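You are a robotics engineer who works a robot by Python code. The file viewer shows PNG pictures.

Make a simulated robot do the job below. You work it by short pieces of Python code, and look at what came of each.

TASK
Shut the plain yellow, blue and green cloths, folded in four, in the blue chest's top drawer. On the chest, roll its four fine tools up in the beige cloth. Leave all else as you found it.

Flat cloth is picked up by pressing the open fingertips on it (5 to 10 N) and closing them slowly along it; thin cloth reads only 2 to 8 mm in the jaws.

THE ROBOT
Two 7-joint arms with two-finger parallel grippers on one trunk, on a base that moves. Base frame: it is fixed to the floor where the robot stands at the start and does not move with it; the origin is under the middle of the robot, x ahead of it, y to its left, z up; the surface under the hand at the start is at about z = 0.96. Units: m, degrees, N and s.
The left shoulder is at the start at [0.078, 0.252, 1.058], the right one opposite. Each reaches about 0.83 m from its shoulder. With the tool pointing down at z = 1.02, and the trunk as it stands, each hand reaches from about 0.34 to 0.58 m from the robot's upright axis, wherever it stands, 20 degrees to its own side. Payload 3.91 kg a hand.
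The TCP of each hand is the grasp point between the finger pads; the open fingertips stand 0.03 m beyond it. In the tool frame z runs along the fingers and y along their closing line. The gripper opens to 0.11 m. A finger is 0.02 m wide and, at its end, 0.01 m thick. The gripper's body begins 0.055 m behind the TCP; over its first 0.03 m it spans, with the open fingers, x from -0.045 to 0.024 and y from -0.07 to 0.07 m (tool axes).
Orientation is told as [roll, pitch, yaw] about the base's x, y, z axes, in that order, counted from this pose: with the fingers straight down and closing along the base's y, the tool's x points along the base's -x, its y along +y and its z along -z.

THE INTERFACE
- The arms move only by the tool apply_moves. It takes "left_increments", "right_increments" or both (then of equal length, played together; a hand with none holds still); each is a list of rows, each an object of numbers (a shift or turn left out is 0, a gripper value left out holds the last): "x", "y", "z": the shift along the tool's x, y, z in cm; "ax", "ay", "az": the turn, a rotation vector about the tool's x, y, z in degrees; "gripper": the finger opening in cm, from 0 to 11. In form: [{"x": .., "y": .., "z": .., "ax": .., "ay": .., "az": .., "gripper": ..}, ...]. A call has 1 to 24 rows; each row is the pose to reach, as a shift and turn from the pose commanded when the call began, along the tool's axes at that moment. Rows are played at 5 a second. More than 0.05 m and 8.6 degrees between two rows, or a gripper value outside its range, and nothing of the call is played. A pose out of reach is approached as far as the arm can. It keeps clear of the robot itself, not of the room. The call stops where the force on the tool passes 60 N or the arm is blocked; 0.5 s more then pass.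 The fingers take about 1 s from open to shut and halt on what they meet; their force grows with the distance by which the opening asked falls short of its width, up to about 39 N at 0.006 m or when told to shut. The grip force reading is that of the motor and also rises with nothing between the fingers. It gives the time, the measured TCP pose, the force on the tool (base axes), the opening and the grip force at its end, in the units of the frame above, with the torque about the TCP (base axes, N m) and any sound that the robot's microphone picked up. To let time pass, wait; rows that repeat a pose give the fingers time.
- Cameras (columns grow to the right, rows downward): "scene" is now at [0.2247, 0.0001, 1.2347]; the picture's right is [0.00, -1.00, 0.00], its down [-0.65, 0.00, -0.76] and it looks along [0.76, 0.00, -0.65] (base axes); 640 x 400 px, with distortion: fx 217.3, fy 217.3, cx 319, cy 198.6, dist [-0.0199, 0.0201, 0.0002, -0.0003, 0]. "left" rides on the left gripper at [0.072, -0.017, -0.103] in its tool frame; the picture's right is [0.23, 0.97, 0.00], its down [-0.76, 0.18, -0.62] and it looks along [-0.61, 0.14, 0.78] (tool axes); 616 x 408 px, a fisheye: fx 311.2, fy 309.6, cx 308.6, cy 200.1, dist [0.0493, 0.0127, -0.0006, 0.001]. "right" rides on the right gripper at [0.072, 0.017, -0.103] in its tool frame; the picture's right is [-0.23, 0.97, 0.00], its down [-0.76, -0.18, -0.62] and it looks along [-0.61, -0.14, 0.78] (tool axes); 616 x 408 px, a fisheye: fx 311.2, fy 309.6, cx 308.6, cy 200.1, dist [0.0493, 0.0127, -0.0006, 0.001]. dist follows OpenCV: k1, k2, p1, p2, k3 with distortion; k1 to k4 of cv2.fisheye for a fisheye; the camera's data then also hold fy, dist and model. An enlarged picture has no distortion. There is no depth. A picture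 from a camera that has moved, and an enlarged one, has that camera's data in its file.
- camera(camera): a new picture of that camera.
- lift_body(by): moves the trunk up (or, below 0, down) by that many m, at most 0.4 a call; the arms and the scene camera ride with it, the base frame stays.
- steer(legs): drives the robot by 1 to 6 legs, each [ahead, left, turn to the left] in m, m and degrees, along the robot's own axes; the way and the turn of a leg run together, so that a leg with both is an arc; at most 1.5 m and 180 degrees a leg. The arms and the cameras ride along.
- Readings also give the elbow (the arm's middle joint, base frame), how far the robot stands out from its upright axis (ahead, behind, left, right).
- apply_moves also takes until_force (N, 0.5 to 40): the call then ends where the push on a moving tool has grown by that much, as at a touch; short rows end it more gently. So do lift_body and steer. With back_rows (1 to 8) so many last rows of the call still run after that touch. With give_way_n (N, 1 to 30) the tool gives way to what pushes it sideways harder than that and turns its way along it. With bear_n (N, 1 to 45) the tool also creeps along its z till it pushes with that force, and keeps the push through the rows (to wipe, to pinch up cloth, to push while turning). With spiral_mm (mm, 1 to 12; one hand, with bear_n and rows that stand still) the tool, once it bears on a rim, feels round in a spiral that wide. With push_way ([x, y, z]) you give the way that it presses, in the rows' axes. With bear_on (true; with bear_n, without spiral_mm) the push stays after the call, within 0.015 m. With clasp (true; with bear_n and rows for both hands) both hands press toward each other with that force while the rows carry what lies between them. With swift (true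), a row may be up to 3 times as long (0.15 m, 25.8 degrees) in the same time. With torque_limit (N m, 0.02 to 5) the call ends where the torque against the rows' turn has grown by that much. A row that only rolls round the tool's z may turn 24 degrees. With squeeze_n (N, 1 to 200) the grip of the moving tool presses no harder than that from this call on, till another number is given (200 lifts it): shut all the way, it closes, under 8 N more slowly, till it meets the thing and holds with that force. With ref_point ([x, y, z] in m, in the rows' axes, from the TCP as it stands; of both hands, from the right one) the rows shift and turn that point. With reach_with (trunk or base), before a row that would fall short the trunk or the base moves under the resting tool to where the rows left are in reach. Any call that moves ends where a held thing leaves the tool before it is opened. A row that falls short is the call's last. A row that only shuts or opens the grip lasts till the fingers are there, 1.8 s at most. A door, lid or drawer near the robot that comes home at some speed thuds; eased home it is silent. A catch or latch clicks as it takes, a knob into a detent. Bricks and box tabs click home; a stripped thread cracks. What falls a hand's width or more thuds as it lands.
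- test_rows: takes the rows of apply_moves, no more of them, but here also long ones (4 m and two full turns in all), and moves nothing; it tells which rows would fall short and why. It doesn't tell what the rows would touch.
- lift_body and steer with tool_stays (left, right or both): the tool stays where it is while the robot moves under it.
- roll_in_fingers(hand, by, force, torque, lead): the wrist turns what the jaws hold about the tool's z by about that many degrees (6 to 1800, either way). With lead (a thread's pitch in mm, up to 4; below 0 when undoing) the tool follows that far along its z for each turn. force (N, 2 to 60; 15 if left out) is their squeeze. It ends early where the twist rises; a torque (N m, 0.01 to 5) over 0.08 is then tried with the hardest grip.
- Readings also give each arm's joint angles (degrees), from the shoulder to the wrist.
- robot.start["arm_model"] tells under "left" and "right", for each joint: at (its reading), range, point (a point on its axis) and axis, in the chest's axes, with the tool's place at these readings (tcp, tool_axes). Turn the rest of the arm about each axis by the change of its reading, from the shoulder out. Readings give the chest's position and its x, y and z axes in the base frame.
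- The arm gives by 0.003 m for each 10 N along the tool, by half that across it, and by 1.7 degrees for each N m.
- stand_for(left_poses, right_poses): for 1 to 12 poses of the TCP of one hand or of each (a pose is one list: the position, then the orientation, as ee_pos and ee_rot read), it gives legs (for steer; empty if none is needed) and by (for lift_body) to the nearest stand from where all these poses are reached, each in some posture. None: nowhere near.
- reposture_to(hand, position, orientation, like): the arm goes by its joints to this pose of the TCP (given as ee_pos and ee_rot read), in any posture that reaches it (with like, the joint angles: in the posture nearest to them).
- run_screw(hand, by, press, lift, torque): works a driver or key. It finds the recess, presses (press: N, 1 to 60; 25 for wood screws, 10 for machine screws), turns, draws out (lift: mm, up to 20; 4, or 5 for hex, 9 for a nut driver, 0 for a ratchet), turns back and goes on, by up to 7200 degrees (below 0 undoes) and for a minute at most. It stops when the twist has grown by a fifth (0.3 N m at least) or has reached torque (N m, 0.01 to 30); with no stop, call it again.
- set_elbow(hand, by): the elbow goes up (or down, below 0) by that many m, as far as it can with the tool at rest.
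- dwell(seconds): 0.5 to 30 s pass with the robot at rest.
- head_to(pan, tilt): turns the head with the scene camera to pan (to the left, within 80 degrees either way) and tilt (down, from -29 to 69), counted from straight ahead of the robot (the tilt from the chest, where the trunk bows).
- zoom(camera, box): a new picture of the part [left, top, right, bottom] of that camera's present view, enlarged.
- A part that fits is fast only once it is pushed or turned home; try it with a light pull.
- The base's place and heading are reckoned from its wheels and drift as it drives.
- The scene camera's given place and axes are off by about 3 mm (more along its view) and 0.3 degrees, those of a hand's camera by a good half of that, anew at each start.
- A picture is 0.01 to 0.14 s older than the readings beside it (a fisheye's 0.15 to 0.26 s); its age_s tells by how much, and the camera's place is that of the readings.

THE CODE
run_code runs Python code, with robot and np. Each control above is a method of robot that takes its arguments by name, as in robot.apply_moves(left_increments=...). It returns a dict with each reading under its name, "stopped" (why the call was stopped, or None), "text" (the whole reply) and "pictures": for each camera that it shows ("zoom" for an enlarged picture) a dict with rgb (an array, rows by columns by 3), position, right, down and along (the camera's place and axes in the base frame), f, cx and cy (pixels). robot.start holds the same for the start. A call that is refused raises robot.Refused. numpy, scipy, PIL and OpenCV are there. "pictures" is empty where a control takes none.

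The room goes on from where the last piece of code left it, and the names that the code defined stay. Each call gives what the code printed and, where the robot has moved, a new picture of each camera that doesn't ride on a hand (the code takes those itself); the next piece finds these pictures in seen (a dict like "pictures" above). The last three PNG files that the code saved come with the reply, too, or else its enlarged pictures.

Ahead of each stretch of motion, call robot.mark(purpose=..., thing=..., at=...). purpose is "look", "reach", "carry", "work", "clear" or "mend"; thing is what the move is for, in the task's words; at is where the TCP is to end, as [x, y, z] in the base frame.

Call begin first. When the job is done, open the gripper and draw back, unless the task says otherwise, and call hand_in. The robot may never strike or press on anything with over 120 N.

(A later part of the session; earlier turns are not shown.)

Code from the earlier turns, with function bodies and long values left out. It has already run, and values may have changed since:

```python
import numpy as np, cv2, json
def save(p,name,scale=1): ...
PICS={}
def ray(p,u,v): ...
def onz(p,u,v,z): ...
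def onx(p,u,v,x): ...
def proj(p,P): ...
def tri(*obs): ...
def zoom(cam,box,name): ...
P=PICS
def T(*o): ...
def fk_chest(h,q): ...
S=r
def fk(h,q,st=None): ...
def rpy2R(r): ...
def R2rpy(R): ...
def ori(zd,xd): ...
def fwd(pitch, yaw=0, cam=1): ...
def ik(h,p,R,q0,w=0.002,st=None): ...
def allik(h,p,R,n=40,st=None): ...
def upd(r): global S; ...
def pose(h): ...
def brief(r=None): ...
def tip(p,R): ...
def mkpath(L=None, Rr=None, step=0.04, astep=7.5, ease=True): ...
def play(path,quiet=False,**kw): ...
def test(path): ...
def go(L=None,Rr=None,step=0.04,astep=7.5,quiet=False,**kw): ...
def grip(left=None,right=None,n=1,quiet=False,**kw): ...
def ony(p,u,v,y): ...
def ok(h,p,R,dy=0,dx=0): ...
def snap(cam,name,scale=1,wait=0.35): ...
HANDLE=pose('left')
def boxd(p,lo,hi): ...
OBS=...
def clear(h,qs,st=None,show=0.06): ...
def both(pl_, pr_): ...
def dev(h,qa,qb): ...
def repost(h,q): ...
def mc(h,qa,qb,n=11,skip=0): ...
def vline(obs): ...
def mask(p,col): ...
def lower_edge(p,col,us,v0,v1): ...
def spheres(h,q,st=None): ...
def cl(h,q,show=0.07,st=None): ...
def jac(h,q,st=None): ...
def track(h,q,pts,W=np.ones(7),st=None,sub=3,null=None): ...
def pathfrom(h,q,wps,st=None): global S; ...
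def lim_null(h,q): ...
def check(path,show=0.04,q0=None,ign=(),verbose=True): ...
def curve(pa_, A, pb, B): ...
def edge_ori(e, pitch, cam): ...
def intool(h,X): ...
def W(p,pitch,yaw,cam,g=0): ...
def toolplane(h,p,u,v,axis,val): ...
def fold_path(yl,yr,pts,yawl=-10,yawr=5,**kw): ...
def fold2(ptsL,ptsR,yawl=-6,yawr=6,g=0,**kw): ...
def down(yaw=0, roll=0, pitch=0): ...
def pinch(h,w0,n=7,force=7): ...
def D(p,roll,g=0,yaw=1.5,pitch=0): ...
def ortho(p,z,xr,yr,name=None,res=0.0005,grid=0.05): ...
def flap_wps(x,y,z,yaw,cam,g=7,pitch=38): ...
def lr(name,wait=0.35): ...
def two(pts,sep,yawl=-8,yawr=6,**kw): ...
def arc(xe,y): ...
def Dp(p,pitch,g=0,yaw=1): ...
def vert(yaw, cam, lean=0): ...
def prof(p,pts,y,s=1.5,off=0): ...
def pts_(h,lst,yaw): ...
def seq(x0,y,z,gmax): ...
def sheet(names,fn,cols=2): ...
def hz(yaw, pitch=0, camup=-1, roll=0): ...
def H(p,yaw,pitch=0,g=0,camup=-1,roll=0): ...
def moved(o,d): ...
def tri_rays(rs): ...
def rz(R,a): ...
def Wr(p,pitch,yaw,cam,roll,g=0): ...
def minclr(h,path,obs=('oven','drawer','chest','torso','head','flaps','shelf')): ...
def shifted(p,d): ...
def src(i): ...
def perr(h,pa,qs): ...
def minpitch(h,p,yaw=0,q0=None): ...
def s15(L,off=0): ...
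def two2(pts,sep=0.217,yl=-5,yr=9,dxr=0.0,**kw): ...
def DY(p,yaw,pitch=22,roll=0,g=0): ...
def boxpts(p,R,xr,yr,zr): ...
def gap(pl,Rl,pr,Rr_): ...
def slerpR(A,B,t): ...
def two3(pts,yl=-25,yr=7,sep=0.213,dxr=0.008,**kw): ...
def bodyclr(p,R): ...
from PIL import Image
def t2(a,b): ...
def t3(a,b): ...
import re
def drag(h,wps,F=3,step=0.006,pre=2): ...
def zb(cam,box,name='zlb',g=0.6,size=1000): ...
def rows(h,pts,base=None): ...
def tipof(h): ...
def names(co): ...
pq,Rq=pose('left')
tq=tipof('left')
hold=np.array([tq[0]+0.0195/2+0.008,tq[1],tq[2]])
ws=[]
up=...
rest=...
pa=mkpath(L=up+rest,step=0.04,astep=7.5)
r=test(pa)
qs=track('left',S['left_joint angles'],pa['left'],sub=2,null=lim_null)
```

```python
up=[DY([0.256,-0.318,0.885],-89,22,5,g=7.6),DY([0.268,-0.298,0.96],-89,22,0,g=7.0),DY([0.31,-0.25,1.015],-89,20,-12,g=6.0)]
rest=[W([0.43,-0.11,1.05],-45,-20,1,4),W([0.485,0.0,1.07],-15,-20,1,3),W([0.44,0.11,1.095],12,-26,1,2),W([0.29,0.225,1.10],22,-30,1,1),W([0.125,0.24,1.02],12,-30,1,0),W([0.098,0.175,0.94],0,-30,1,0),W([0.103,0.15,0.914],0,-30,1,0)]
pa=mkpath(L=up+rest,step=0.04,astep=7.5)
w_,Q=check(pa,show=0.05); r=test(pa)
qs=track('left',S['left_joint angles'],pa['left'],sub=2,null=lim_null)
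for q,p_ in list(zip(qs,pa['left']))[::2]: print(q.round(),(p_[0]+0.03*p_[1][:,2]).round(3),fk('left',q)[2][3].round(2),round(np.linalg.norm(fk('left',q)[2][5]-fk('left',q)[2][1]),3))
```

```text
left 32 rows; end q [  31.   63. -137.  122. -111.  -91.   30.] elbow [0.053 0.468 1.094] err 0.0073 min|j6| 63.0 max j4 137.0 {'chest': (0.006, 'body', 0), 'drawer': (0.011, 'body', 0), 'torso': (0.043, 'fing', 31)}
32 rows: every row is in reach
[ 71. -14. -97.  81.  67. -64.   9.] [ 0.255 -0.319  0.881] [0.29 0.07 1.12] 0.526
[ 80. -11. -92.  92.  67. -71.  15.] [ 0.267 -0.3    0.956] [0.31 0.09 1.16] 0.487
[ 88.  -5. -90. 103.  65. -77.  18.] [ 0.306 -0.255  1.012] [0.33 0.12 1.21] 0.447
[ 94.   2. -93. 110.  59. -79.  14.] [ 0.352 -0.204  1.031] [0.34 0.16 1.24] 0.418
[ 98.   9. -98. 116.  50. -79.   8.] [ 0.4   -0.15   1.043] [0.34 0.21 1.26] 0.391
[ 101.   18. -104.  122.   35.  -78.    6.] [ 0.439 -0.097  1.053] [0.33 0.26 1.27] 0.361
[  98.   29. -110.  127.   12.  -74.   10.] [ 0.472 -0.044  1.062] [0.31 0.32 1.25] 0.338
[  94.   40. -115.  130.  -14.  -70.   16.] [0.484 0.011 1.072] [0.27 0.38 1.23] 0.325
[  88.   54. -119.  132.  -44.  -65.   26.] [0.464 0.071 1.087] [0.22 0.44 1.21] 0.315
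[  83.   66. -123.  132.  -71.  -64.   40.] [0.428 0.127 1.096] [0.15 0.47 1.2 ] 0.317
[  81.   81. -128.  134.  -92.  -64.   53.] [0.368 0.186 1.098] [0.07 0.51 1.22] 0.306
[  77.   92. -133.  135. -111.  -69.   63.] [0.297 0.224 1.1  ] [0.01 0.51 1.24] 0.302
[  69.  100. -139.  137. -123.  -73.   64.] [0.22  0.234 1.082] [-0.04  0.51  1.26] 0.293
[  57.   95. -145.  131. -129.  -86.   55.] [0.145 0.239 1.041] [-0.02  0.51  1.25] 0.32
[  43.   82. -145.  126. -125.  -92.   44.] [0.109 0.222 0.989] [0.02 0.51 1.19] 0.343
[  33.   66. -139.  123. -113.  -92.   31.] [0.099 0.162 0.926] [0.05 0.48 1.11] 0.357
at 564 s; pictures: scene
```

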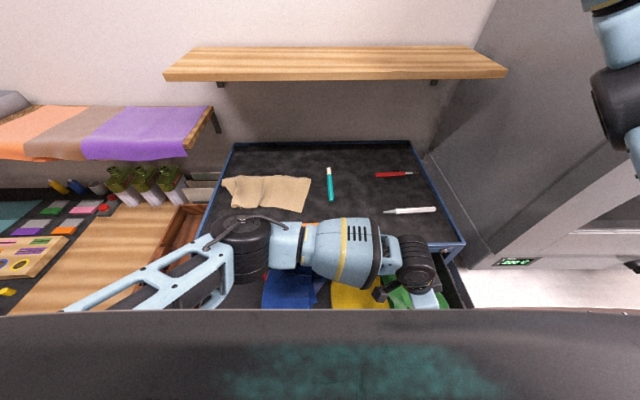

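```python
robot.mark(purpose='clear',thing='green cloth',at=list(up[-1][0]))
play(mkpath(L=up,step=0.035))
snap('left','l1',1.5)
zz=zb('left',[150,0,480,60])
ortho(zz,0.856,(0.17,0.39),(-0.43,-0.08),'og',res=0.0003,grid=0.02)
```

```text
t 565.8 stopped: None base [0.0012, -0.0699, -0.0] chest [-0.0153, -0.0713, 1.2611] out [0.65, 0.28, 0.31, 0.43]
  L [ 0.3035 -0.24    1.0422] tip [ 0.3095 -0.2501  1.0146] z [ 0.2  -0.34 -0.92] x [ 0.05  0.94 -0.33] w 0.0614 gf 0.0 F [0.4, -0.9, 0.3]
     q [88.7, -4.4, -90.1, 103.4, 64.1, -77.4, 18.3] elb [0.33, 0.1251, 1.208]
  R [ 0.6171 -0.2437  1.4991] tip [ 0.6452 -0.2451  1.4888] z [ 0.94 -0.05 -0.34] x [-0.05 -1.    0.  ] w 0.0409 gf 0.1 F [1.3, -1.1, -1.9]
     q [110.9, 20.4, -52.3, 76.9, 36.0, -87.7, -48.7] elb [0.312, -0.4172, 1.351]
  ! left joints allow a turn about the tool's z of: [200.0, -180.0]
  ! stops so far: 1
at 566 s; pictures: scene, l1.png, zlb.png, og.png
```

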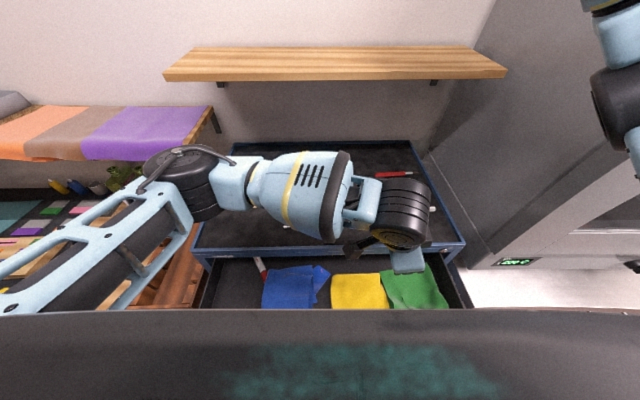

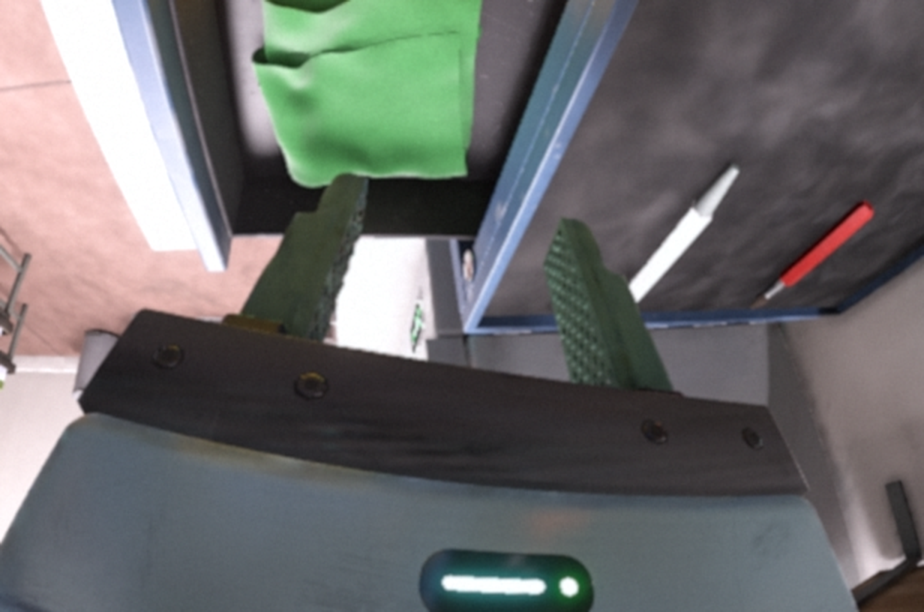

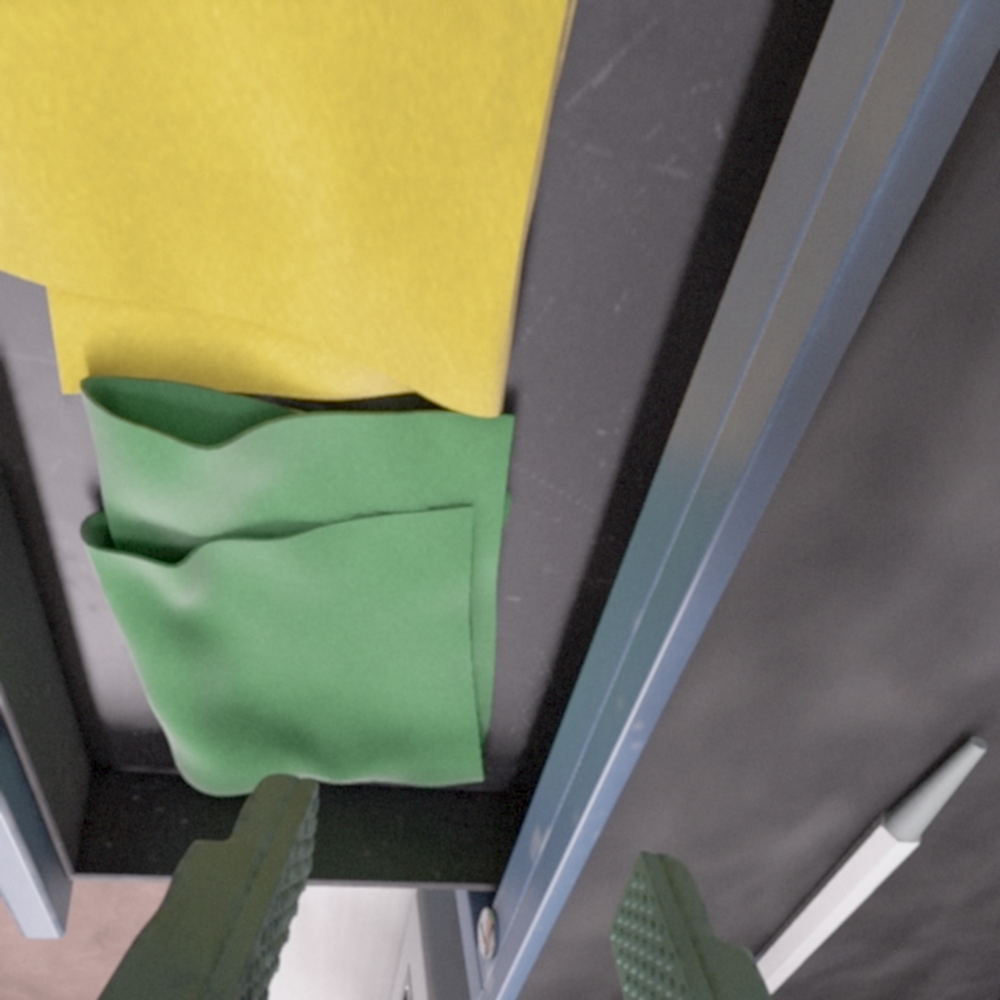

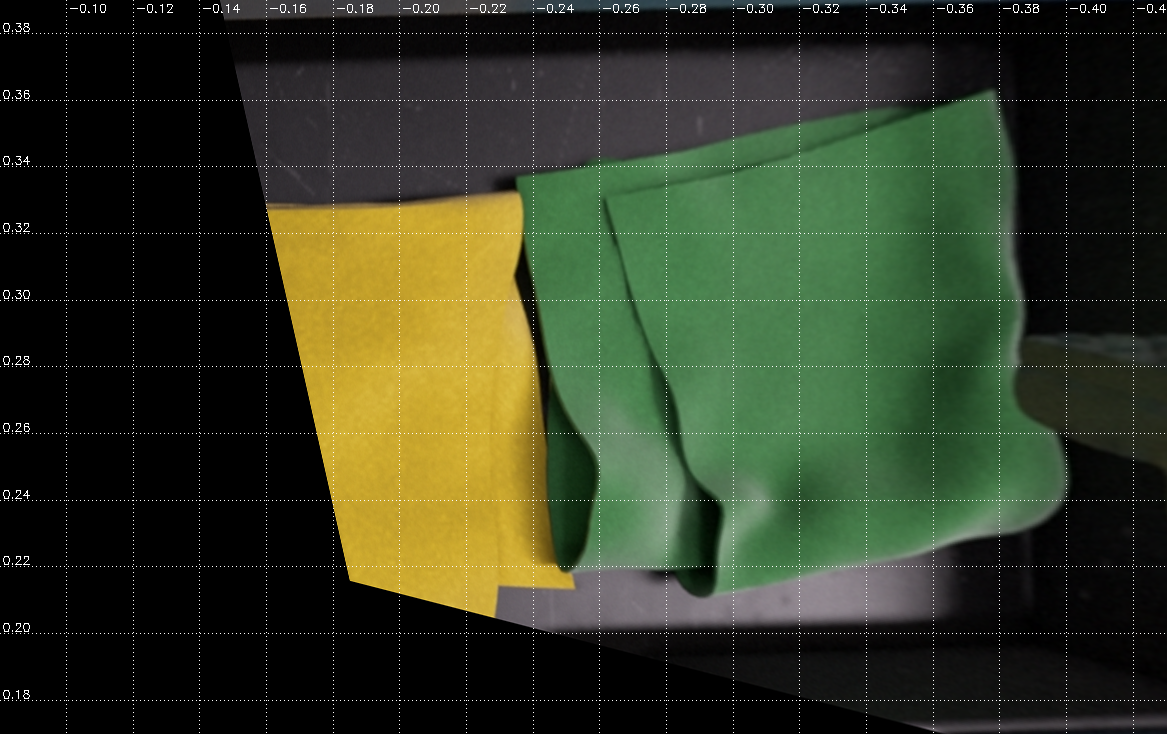

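```python
zz=zb('scene',[240,245,360,320],'zsb',g=0.6,size=1200)
ortho(zz,0.858,(0.19,0.41),(-0.12,0.10),'ob',res=0.00025,grid=0.02)
im=np.array(Image.open('ob.png').convert('RGB')).astype(float)
Image.fromarray(np.clip(255*(im/255)**0.6,0,255).astype(np.uint8)).save('ob.png')
```

```text
at 566 s; pictures: zsb.png, ob.png
```

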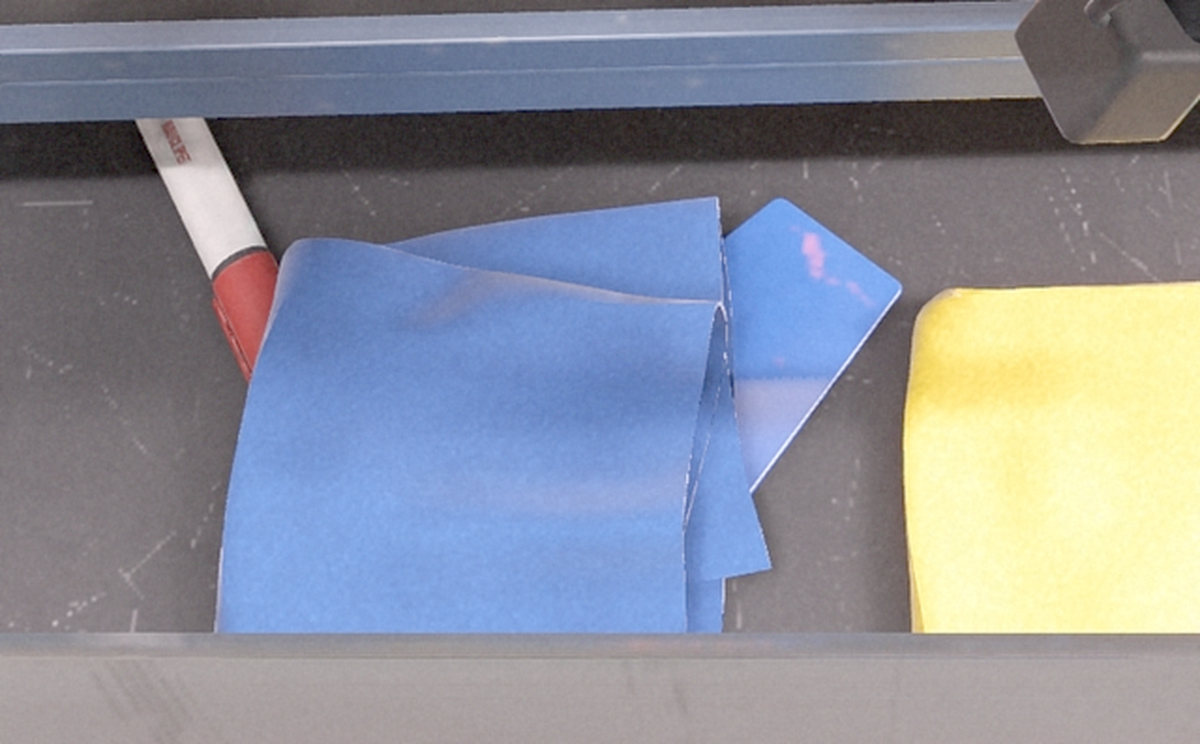

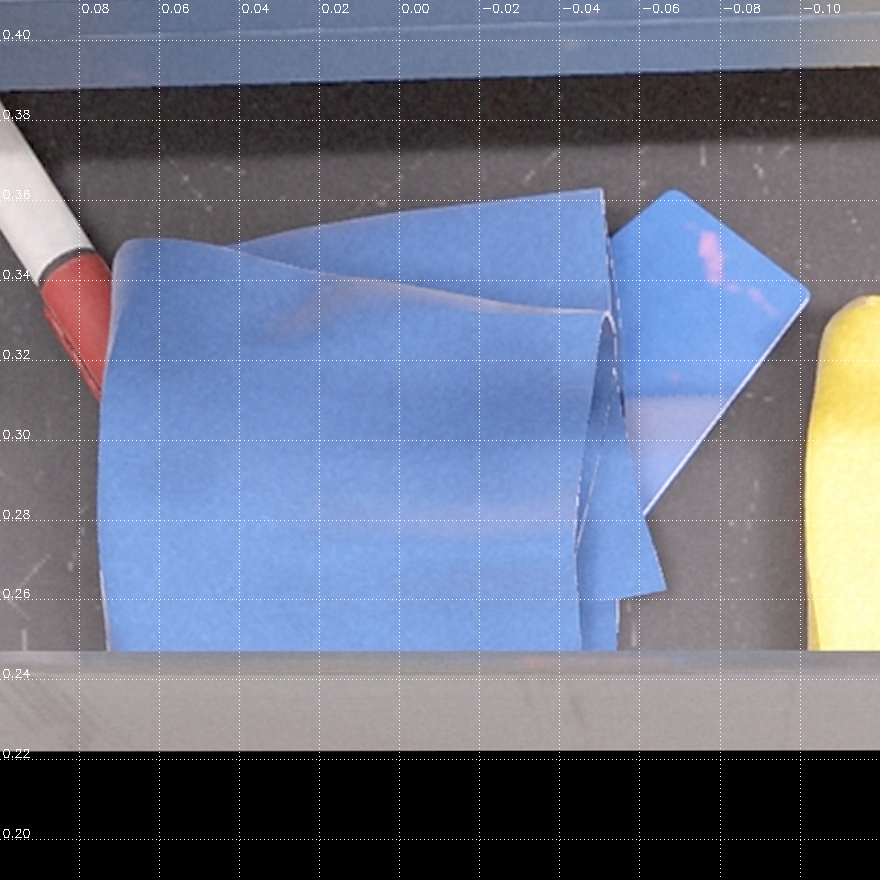

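```python
wb=[DY([0.285,-0.16,1.0],-89,16,-4,g=3),DY([0.262,-0.068,0.945],-89,9,3,g=0),DY([0.258,-0.066,0.895],-89,8,3,g=0)]
fut=[DY([0.256,-0.067,0.853],-89,8,4,g=0),DY([0.214,-0.066,0.853],-89,8,9,g=0)]
for w in fut: print(bodyclr(w[0],w[1]))
pa=mkpath(L=wb+fut,step=0.03); check(pa,show=0.05); r=test(pa)
assert 'every row' in r['text']
robot.mark(purpose='mend',thing='blue cloth',at=list(wb[-1][0]))
play(mkpath(L=wb,step=0.035))
snap('left','l1',1.5)
zz=zb('left',[170,0,470,200])
ortho(zz,0.854,(0.18,0.38),(-0.14,0.02),'ob',res=0.0002,grid=0.01)
im=np.array(Image.open('ob.png').convert('RGB')).astype(float)
Image.fromarray(np.clip(255*(im/255)**0.6,0,255).astype(np.uint8)).save('ob.png')
```

```text
{'front': 0.004, 'rwall': 0.29, 'chest': 0.027}
{'front': 0.005, 'rwall': 0.291, 'chest': 0.057}
left 12 rows; end q [  72.   20. -103.  119.   66.  -74.   14.] elbow [0.294 0.267 1.116] err 0.0 min|j6| 74.0 max j4 124.0 {'chest': (0.005, 'body', 9), 'drawer': (-0.016, 'body', 11), 'torso': (0.031, 'body', 11)}
12 rows: every row is in reach
t 568.0 stopped: None base [0.0012, -0.0698, -0.0] chest [-0.015, -0.0712, 1.261] out [0.65, 0.28, 0.4, 0.43]
  L [ 0.2596 -0.0619  0.9245] tip [ 0.2579 -0.066   0.8948] z [-0.06 -0.14 -0.99] x [-0.02  0.99 -0.14] w 0.0 gf 30.2 F [0.3, -0.3, -0.3]
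     q [78.0, 20.4, -99.1, 120.0, 67.8, -77.4, 12.6] elb [0.3069, 0.269, 1.146]
  R [ 0.617  -0.2435  1.4993] tip [ 0.6451 -0.2449  1.489 ] z [ 0.94 -0.05 -0.34] x [-0.05 -1.    0.  ] w 0.0409 gf 0.0 F [1.2, -1.3, -2.3]
     q [111.0, 20.4, -52.3, 77.0, 36.0, -87.7, -48.7] elb [0.312, -0.4172, 1.351]
  ! left joints allow a turn about the tool's z of: [190.0, -180.0]
  ! stops so far: 1
at 568 s; pictures: scene, l1.png, zlb.png, ob.png
```

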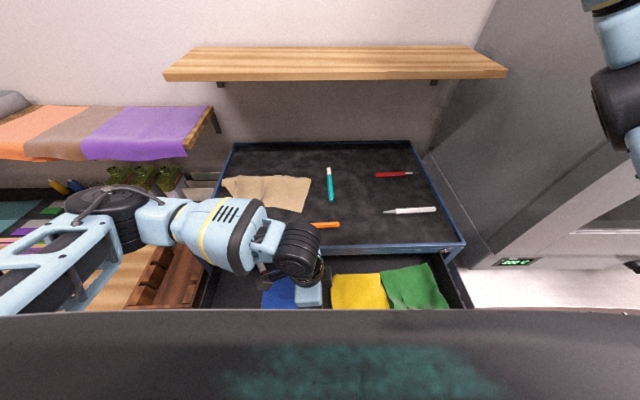

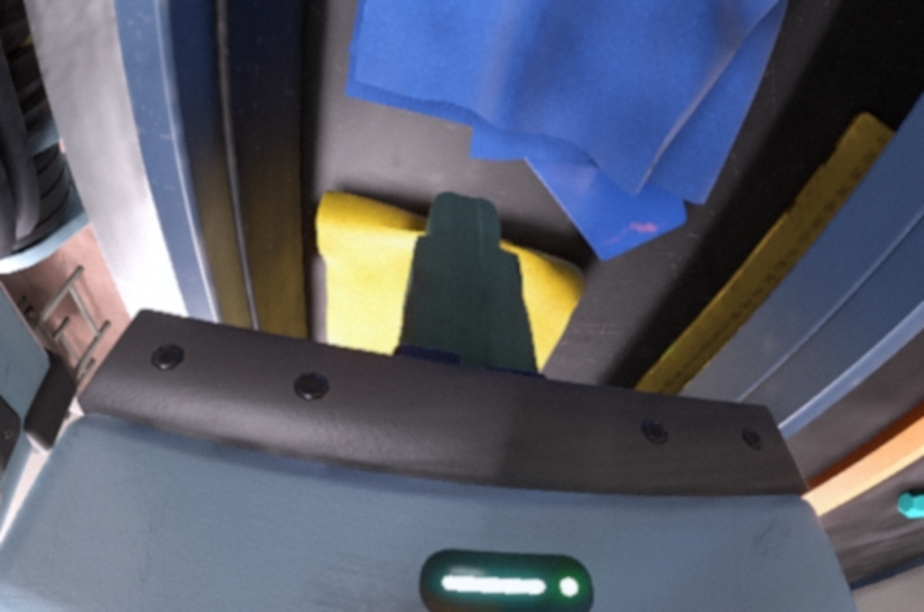

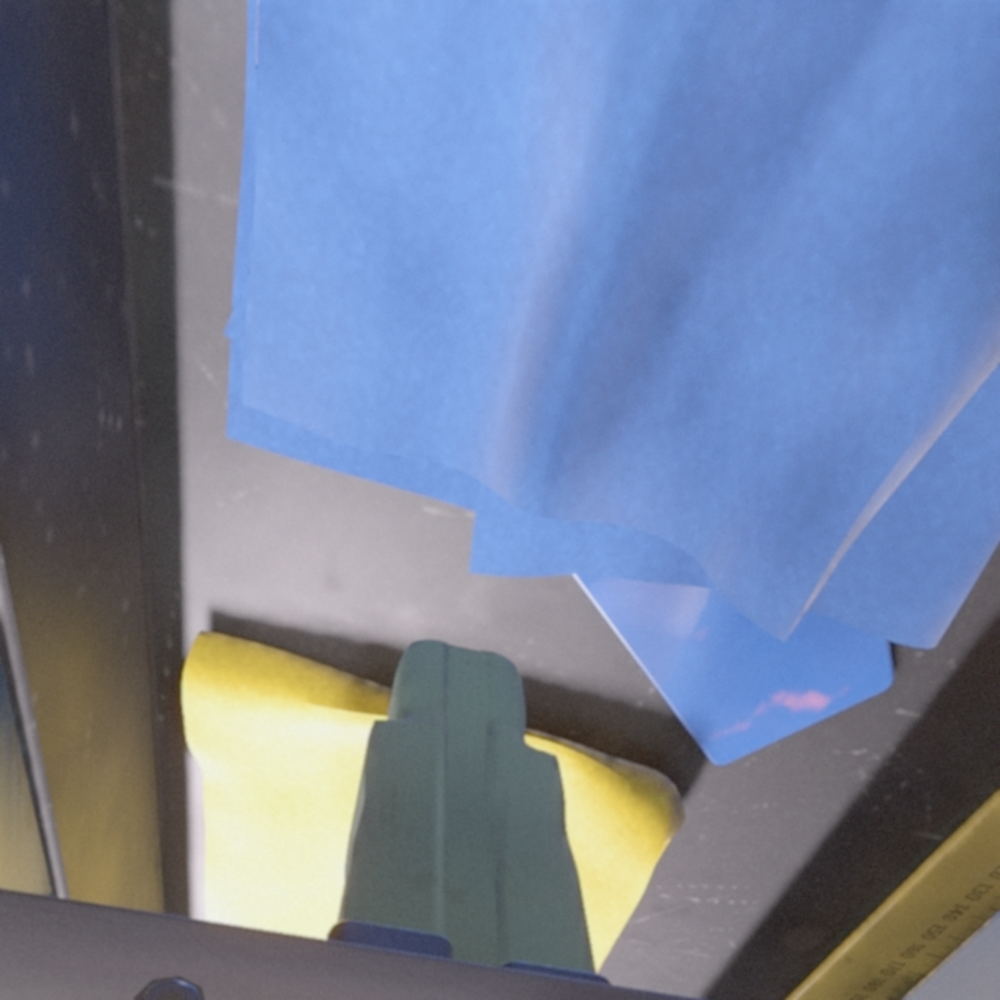

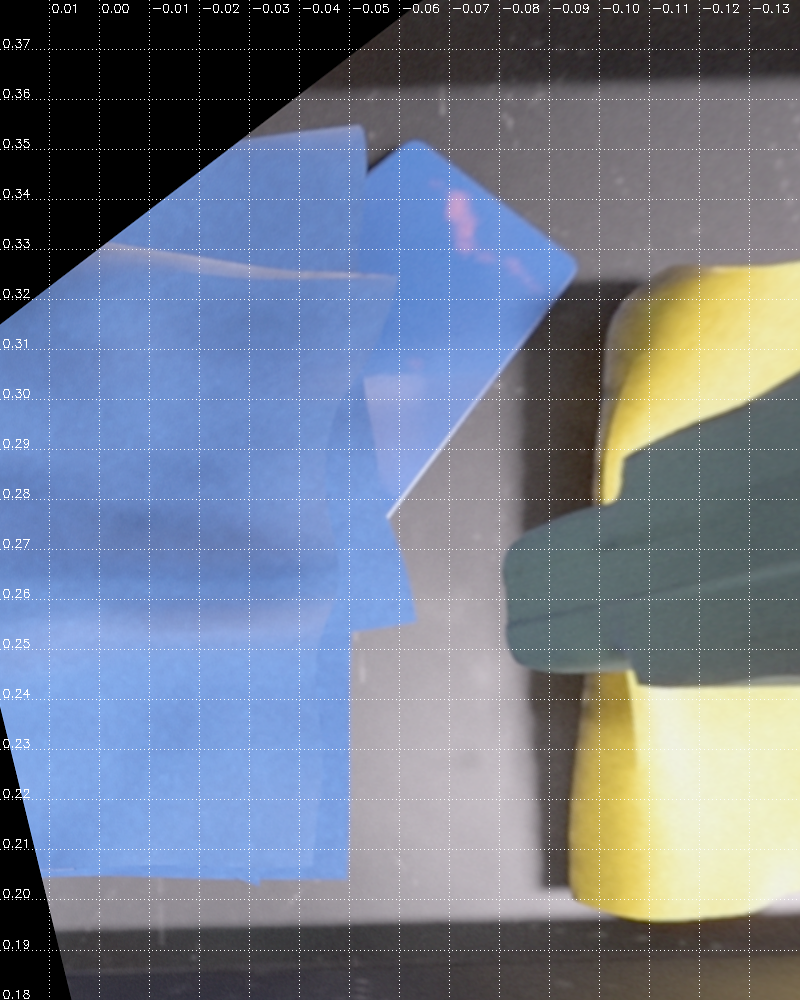

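```python
wa=[DY([0.254,-0.0635,0.868],-89,6,11,g=0),DY([0.254,-0.0635,0.857],-89,6,12,g=0)]
wt=DY([0.254,-0.0635,0.845],-89,6,12,g=0)
we=DY([0.212,-0.0635,0.850],-89,6,14,g=0)
print(bodyclr(*wt[:2]),bodyclr(*we[:2]))
r=test(mkpath(L=wa+[wt,we],step=0.02)); assert 'every row' in r['text']
robot.mark(purpose='mend',thing='blue cloth',at=list(wt[0]))
play(mkpath(L=wa,step=0.018),quiet=True)
play(mkpath(L=[wt],step=0.004),until_force=3)
snap('left','l1',1.5)
zz=zb('left',[200,30,420,200])
```

```text
{'front': 0.013, 'rwall': 0.29, 'chest': 0.009} {'front': 0.006, 'rwall': 0.291, 'chest': 0.046}
6 rows: every row is in reach
ENDED EARLY stopped in row 4 (left hand): the force on the tool changed by as much as was asked; the commanded pose now lies on the row's line, as far along as the tool got 0.009882010893137356
t 570.6 stopped: stopped in row 4 (left hand): the force on the tool changed by as much as was asked; the commanded pose now lies on the row's line, as far along as the tool got base [0.0012, -0.0698, -0.0] chest [-0.0151, -0.0711, 1.261] out [0.66, 0.28, 0.39, 0.43]
  L [ 0.2606 -0.0613  0.884 ] tip [ 0.2545 -0.0645  0.8548] z [-0.2  -0.11 -0.97] x [-0.04  0.99 -0.1 ] w 0.0 gf 30.1 F [0.1, -0.1, 0.0]
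     q [74.6, 19.1, -100.6, 110.6, 74.6, -74.5, 4.8] elb [0.301, 0.262, 1.127]
  R [ 0.6172 -0.2434  1.499 ] tip [ 0.6453 -0.2448  1.4887] z [ 0.94 -0.05 -0.34] x [-0.05 -1.    0.  ] w 0.0409 gf 0.2 F [1.5, -1.6, -1.9]
     q [110.9, 20.4, -52.3, 76.9, 36.0, -87.7, -48.7] elb [0.3118, -0.417, 1.35]
  ! left joints allow a turn about the tool's z of: [180.0, -190.0]
  ! stops so far: 1
  ! stopped in row 4 (left hand): the force on the tool changed by as much as was asked; the commanded pose now lies on the row's line, as far along as the tool got
at 571 s; pictures: scene, l1.png, zlb.png
```

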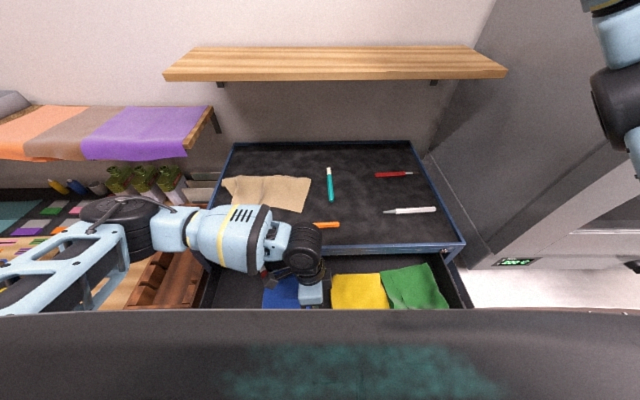

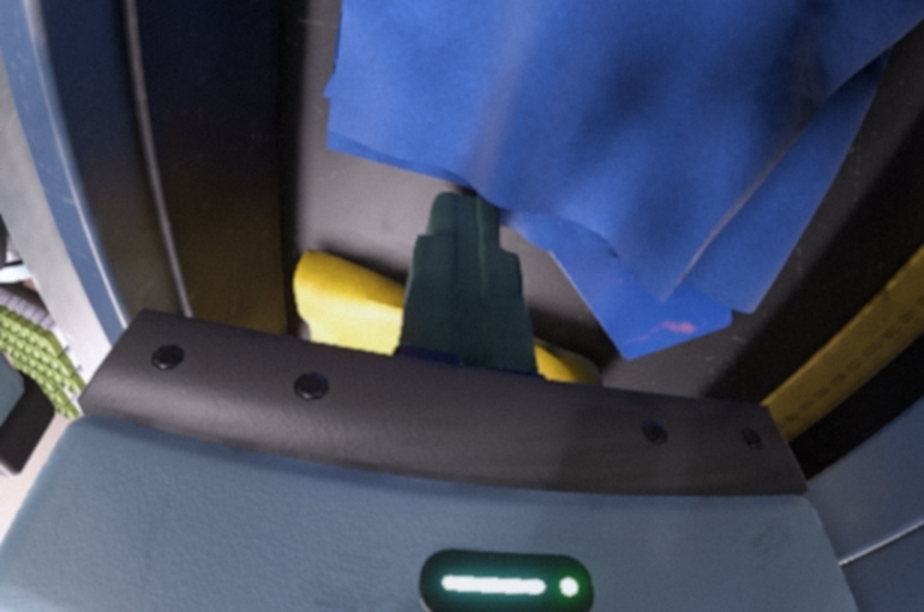

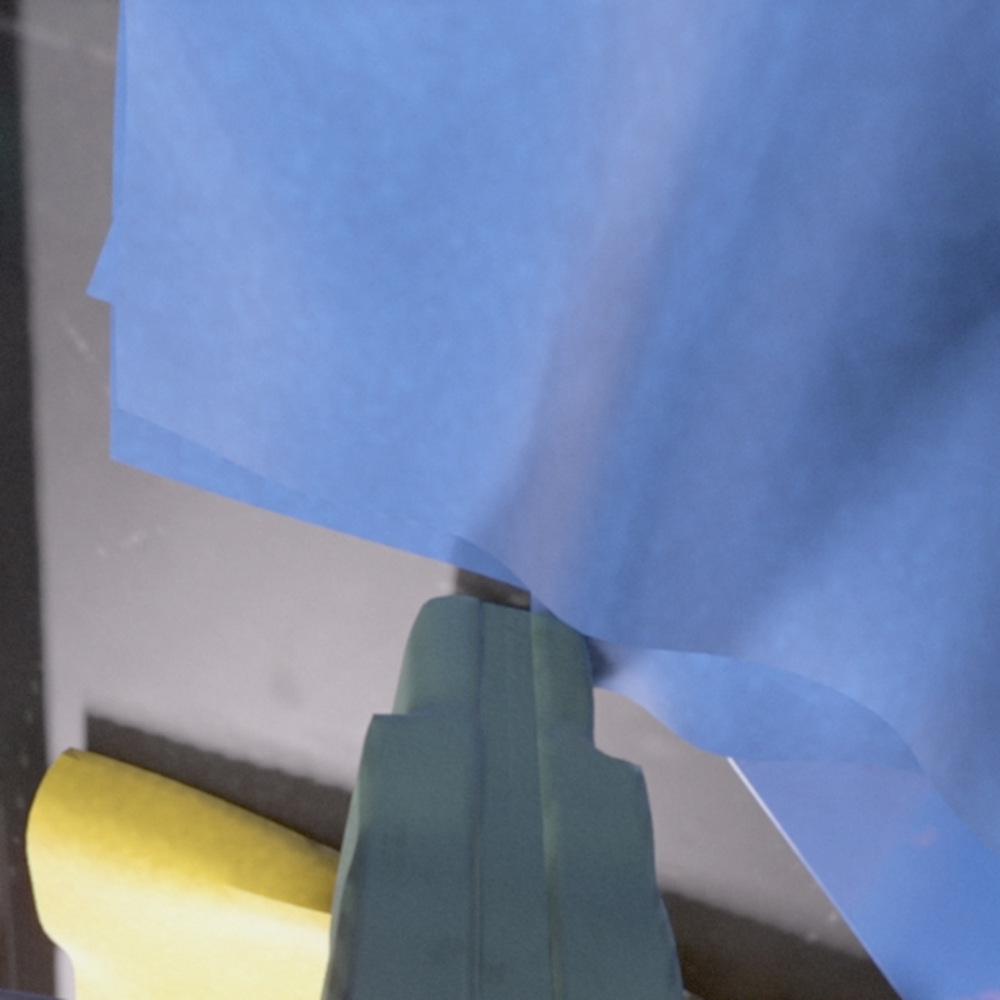

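```python
tq=tipof('left')
ws=[DY([0.235,tq[1]+0.001,tq[2]],-89,6,12.5,g=0),DY([0.212,tq[1]+0.001,tq[2]+0.0003],-89,6,14,g=0)]
robot.mark(purpose='mend',thing='blue cloth',at=list(ws[-1][0]))
drag('left',ws,F=3.5,step=0.007,pre=4)
snap('left','l1',1.5)
zz=zb('left',[200,0,540,240])
```

```text
t 573.2 stopped: None base [0.0012, -0.0698, -0.0] chest [-0.0151, -0.0712, 1.2611] out [0.66, 0.28, 0.4, 0.43]
  L [ 0.2204 -0.0589  0.8829] tip [ 0.2133 -0.0623  0.854 ] z [-0.24 -0.11 -0.96] x [-0.05  0.99 -0.11] w 0.0 gf 30.2 F [1.1, 0.1, 2.6]
     q [72.4, 19.8, -101.5, 116.0, 72.6, -74.7, 10.0] elb [0.295, 0.266, 1.1161]
  R [ 0.6172 -0.2434  1.499 ] tip [ 0.6453 -0.2448  1.4887] z [ 0.94 -0.05 -0.34] x [-0.05 -1.    0.  ] w 0.0409 gf 0.0 F [1.5, -1.4, -2.2]
     q [110.9, 20.4, -52.3, 76.9, 36.0, -87.7, -48.7] elb [0.3118, -0.417, 1.35]
  ! left joints allow a turn about the tool's z of: [180.0, -180.0]
  ! stops so far: 1
at 573 s; pictures: scene, l1.png, zlb.png
```

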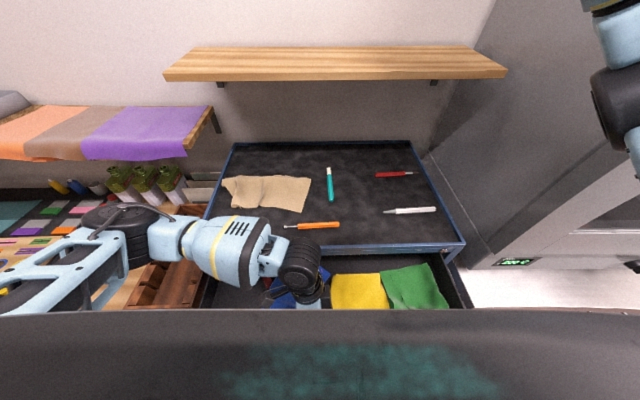

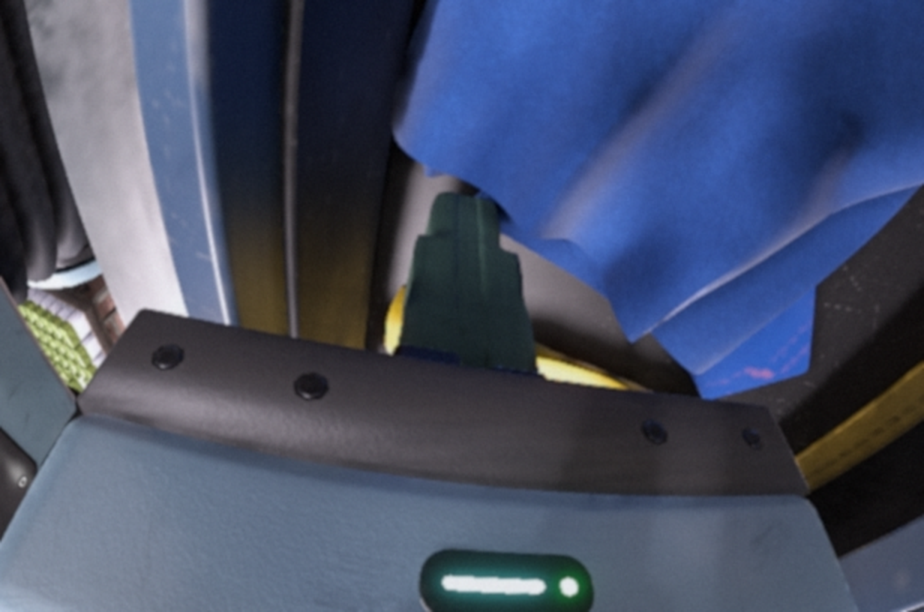

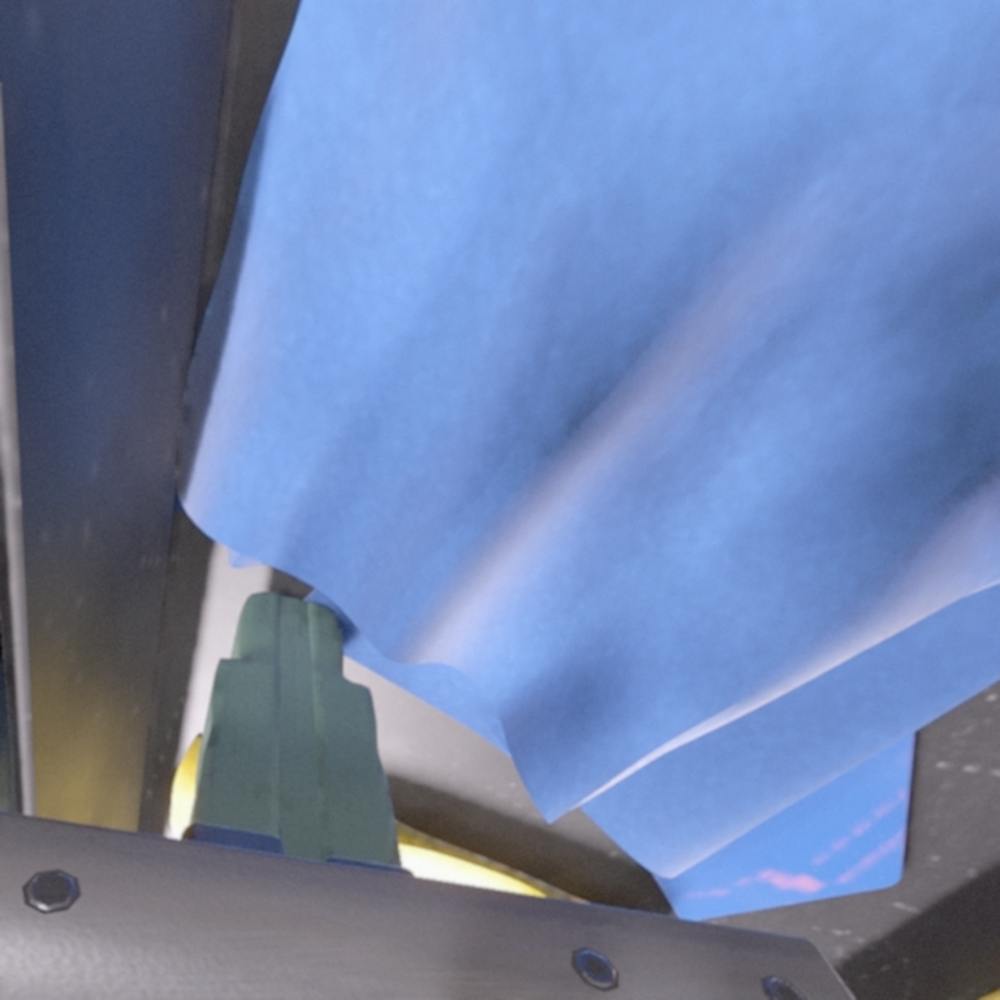

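```python
ws=[DY([0.219,-0.066,0.872],-89,6,12,g=0),DY([0.262,-0.072,0.897],-89,6,2,g=0)]
pa=mkpath(L=ws,step=0.02); r=test(pa); assert 'every row' in r['text']
robot.mark(purpose='mend',thing='blue cloth',at=list(ws[-1][0]))
play(pa,quiet=True)
snap('left','l1',1.5)
zz=zb('left',[150,0,500,160])
ortho(zz,0.856,(0.16,0.38),(-0.12,0.08),'ob',res=0.0002,grid=0.01)
im=np.array(Image.open('ob.png').convert('RGB')).astype(float)
Image.fromarray(np.clip(255*(im/255)**0.6,0,255).astype(np.uint8)).save('ob.png'); print(zz['position'])
```

```text
5 rows: every row is in reach
[0.2472 0.0135 1.0208]
at 575 s; pictures: scene, l1.png, zlb.png, ob.png
```

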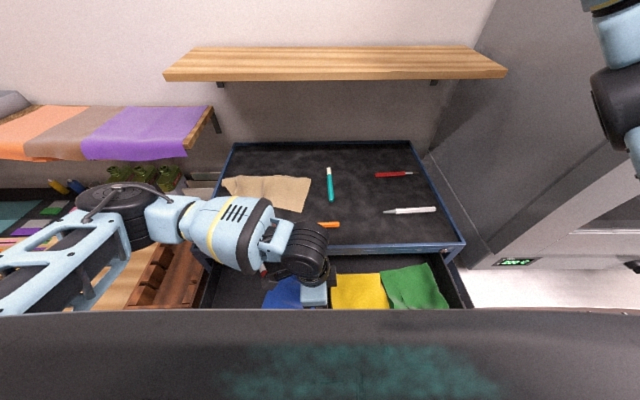

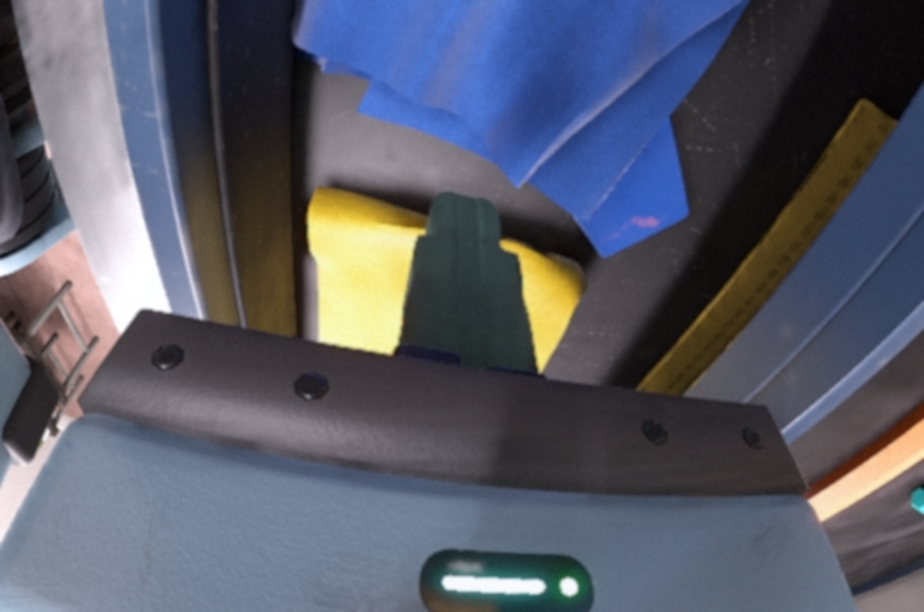

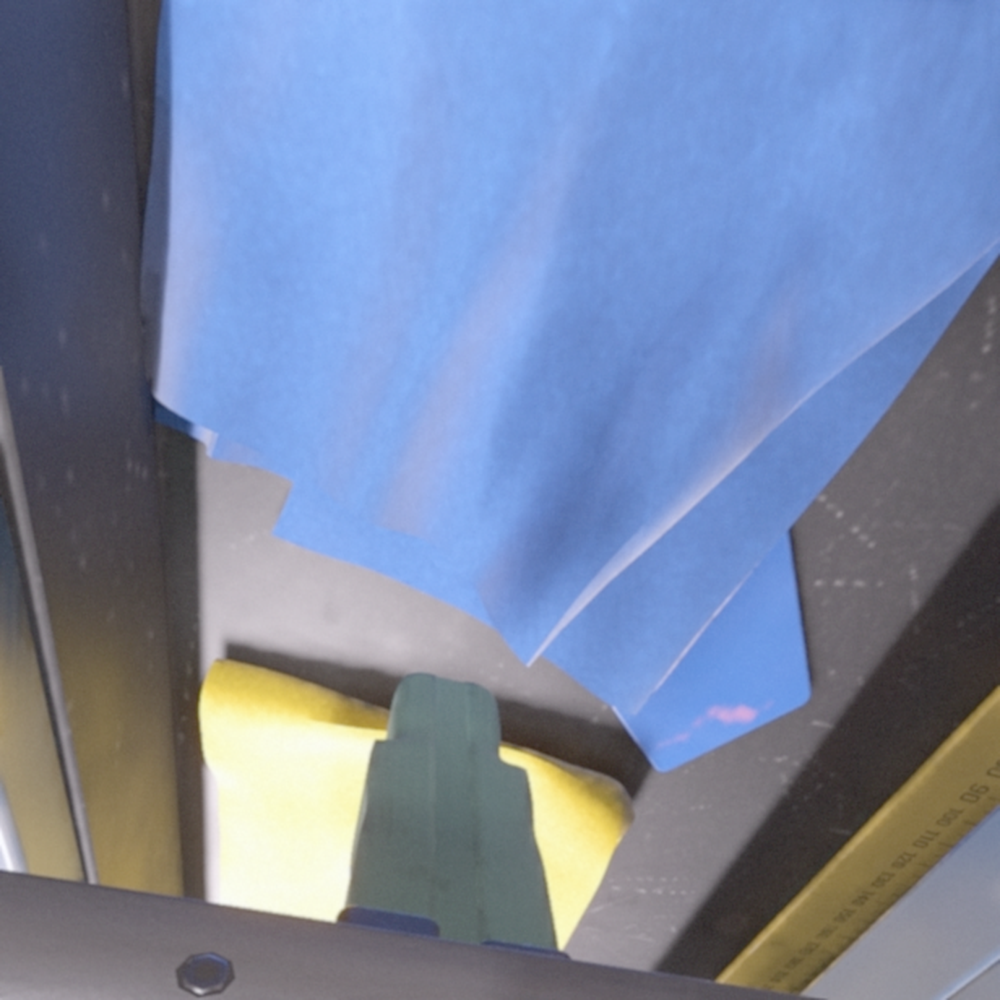

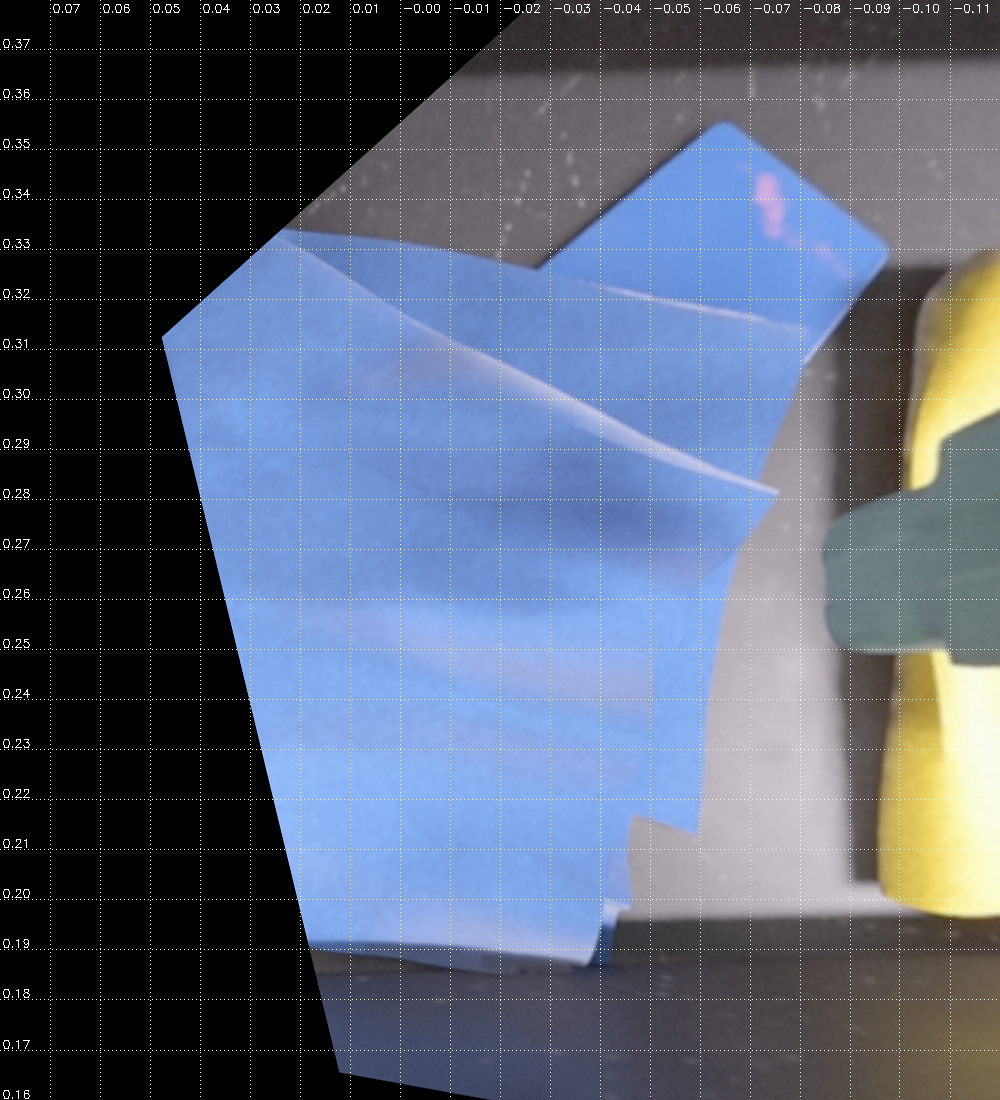

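```python
pic=PICS['l1']
for uv in [(294,42),(300,10)]:
    print(uv,[np.round(onx(pic,uv[0]/1.5,uv[1]/1.5,x_),3).tolist() for x_ in (0.191,0.194,0.198)])
old=dict(pic)
pT=np.array([0.2204,-0.0589,0.8829]);RT=down(-89,14,6)
old['position']=pT+RT@[0.072,-0.017,-0.103]
pN,RN=pose('left');dR_=RT@RN.T
for k in ('right','down','along'): old[k]=dR_@np.array(pic[k])
P['old']=old;P['new']=pic
print(T(('old',393,132,1.5),('new',294,42,1.5)),T(('old',429,176,1.5),('new',323,72,1.5)),T(('old',631,343,1.5),('new',519,188,1.5)))
zz=zb('left',[165,0,255,70],size=900)
zz=zb('left',[120,0,330,4],'zl2',size=900)
```

```text
(294, 42) [[0.191, -0.033, 0.867], [0.194, -0.031, 0.875], [0.198, -0.028, 0.886]]
(300, 10) [[0.191, -0.023, 0.864], [0.194, -0.021, 0.872], [0.198, -0.018, 0.883]]
(array([ 0.187 , -0.036 ,  0.8591]), [0.001, 0.001]) (array([ 0.201 , -0.0433,  0.8643]), [0.0004, 0.0004]) (array([ 0.2771, -0.0679,  0.8718]), [0.0018, 0.0018])
at 575 s; pictures: zlb.png, zl2.png
```

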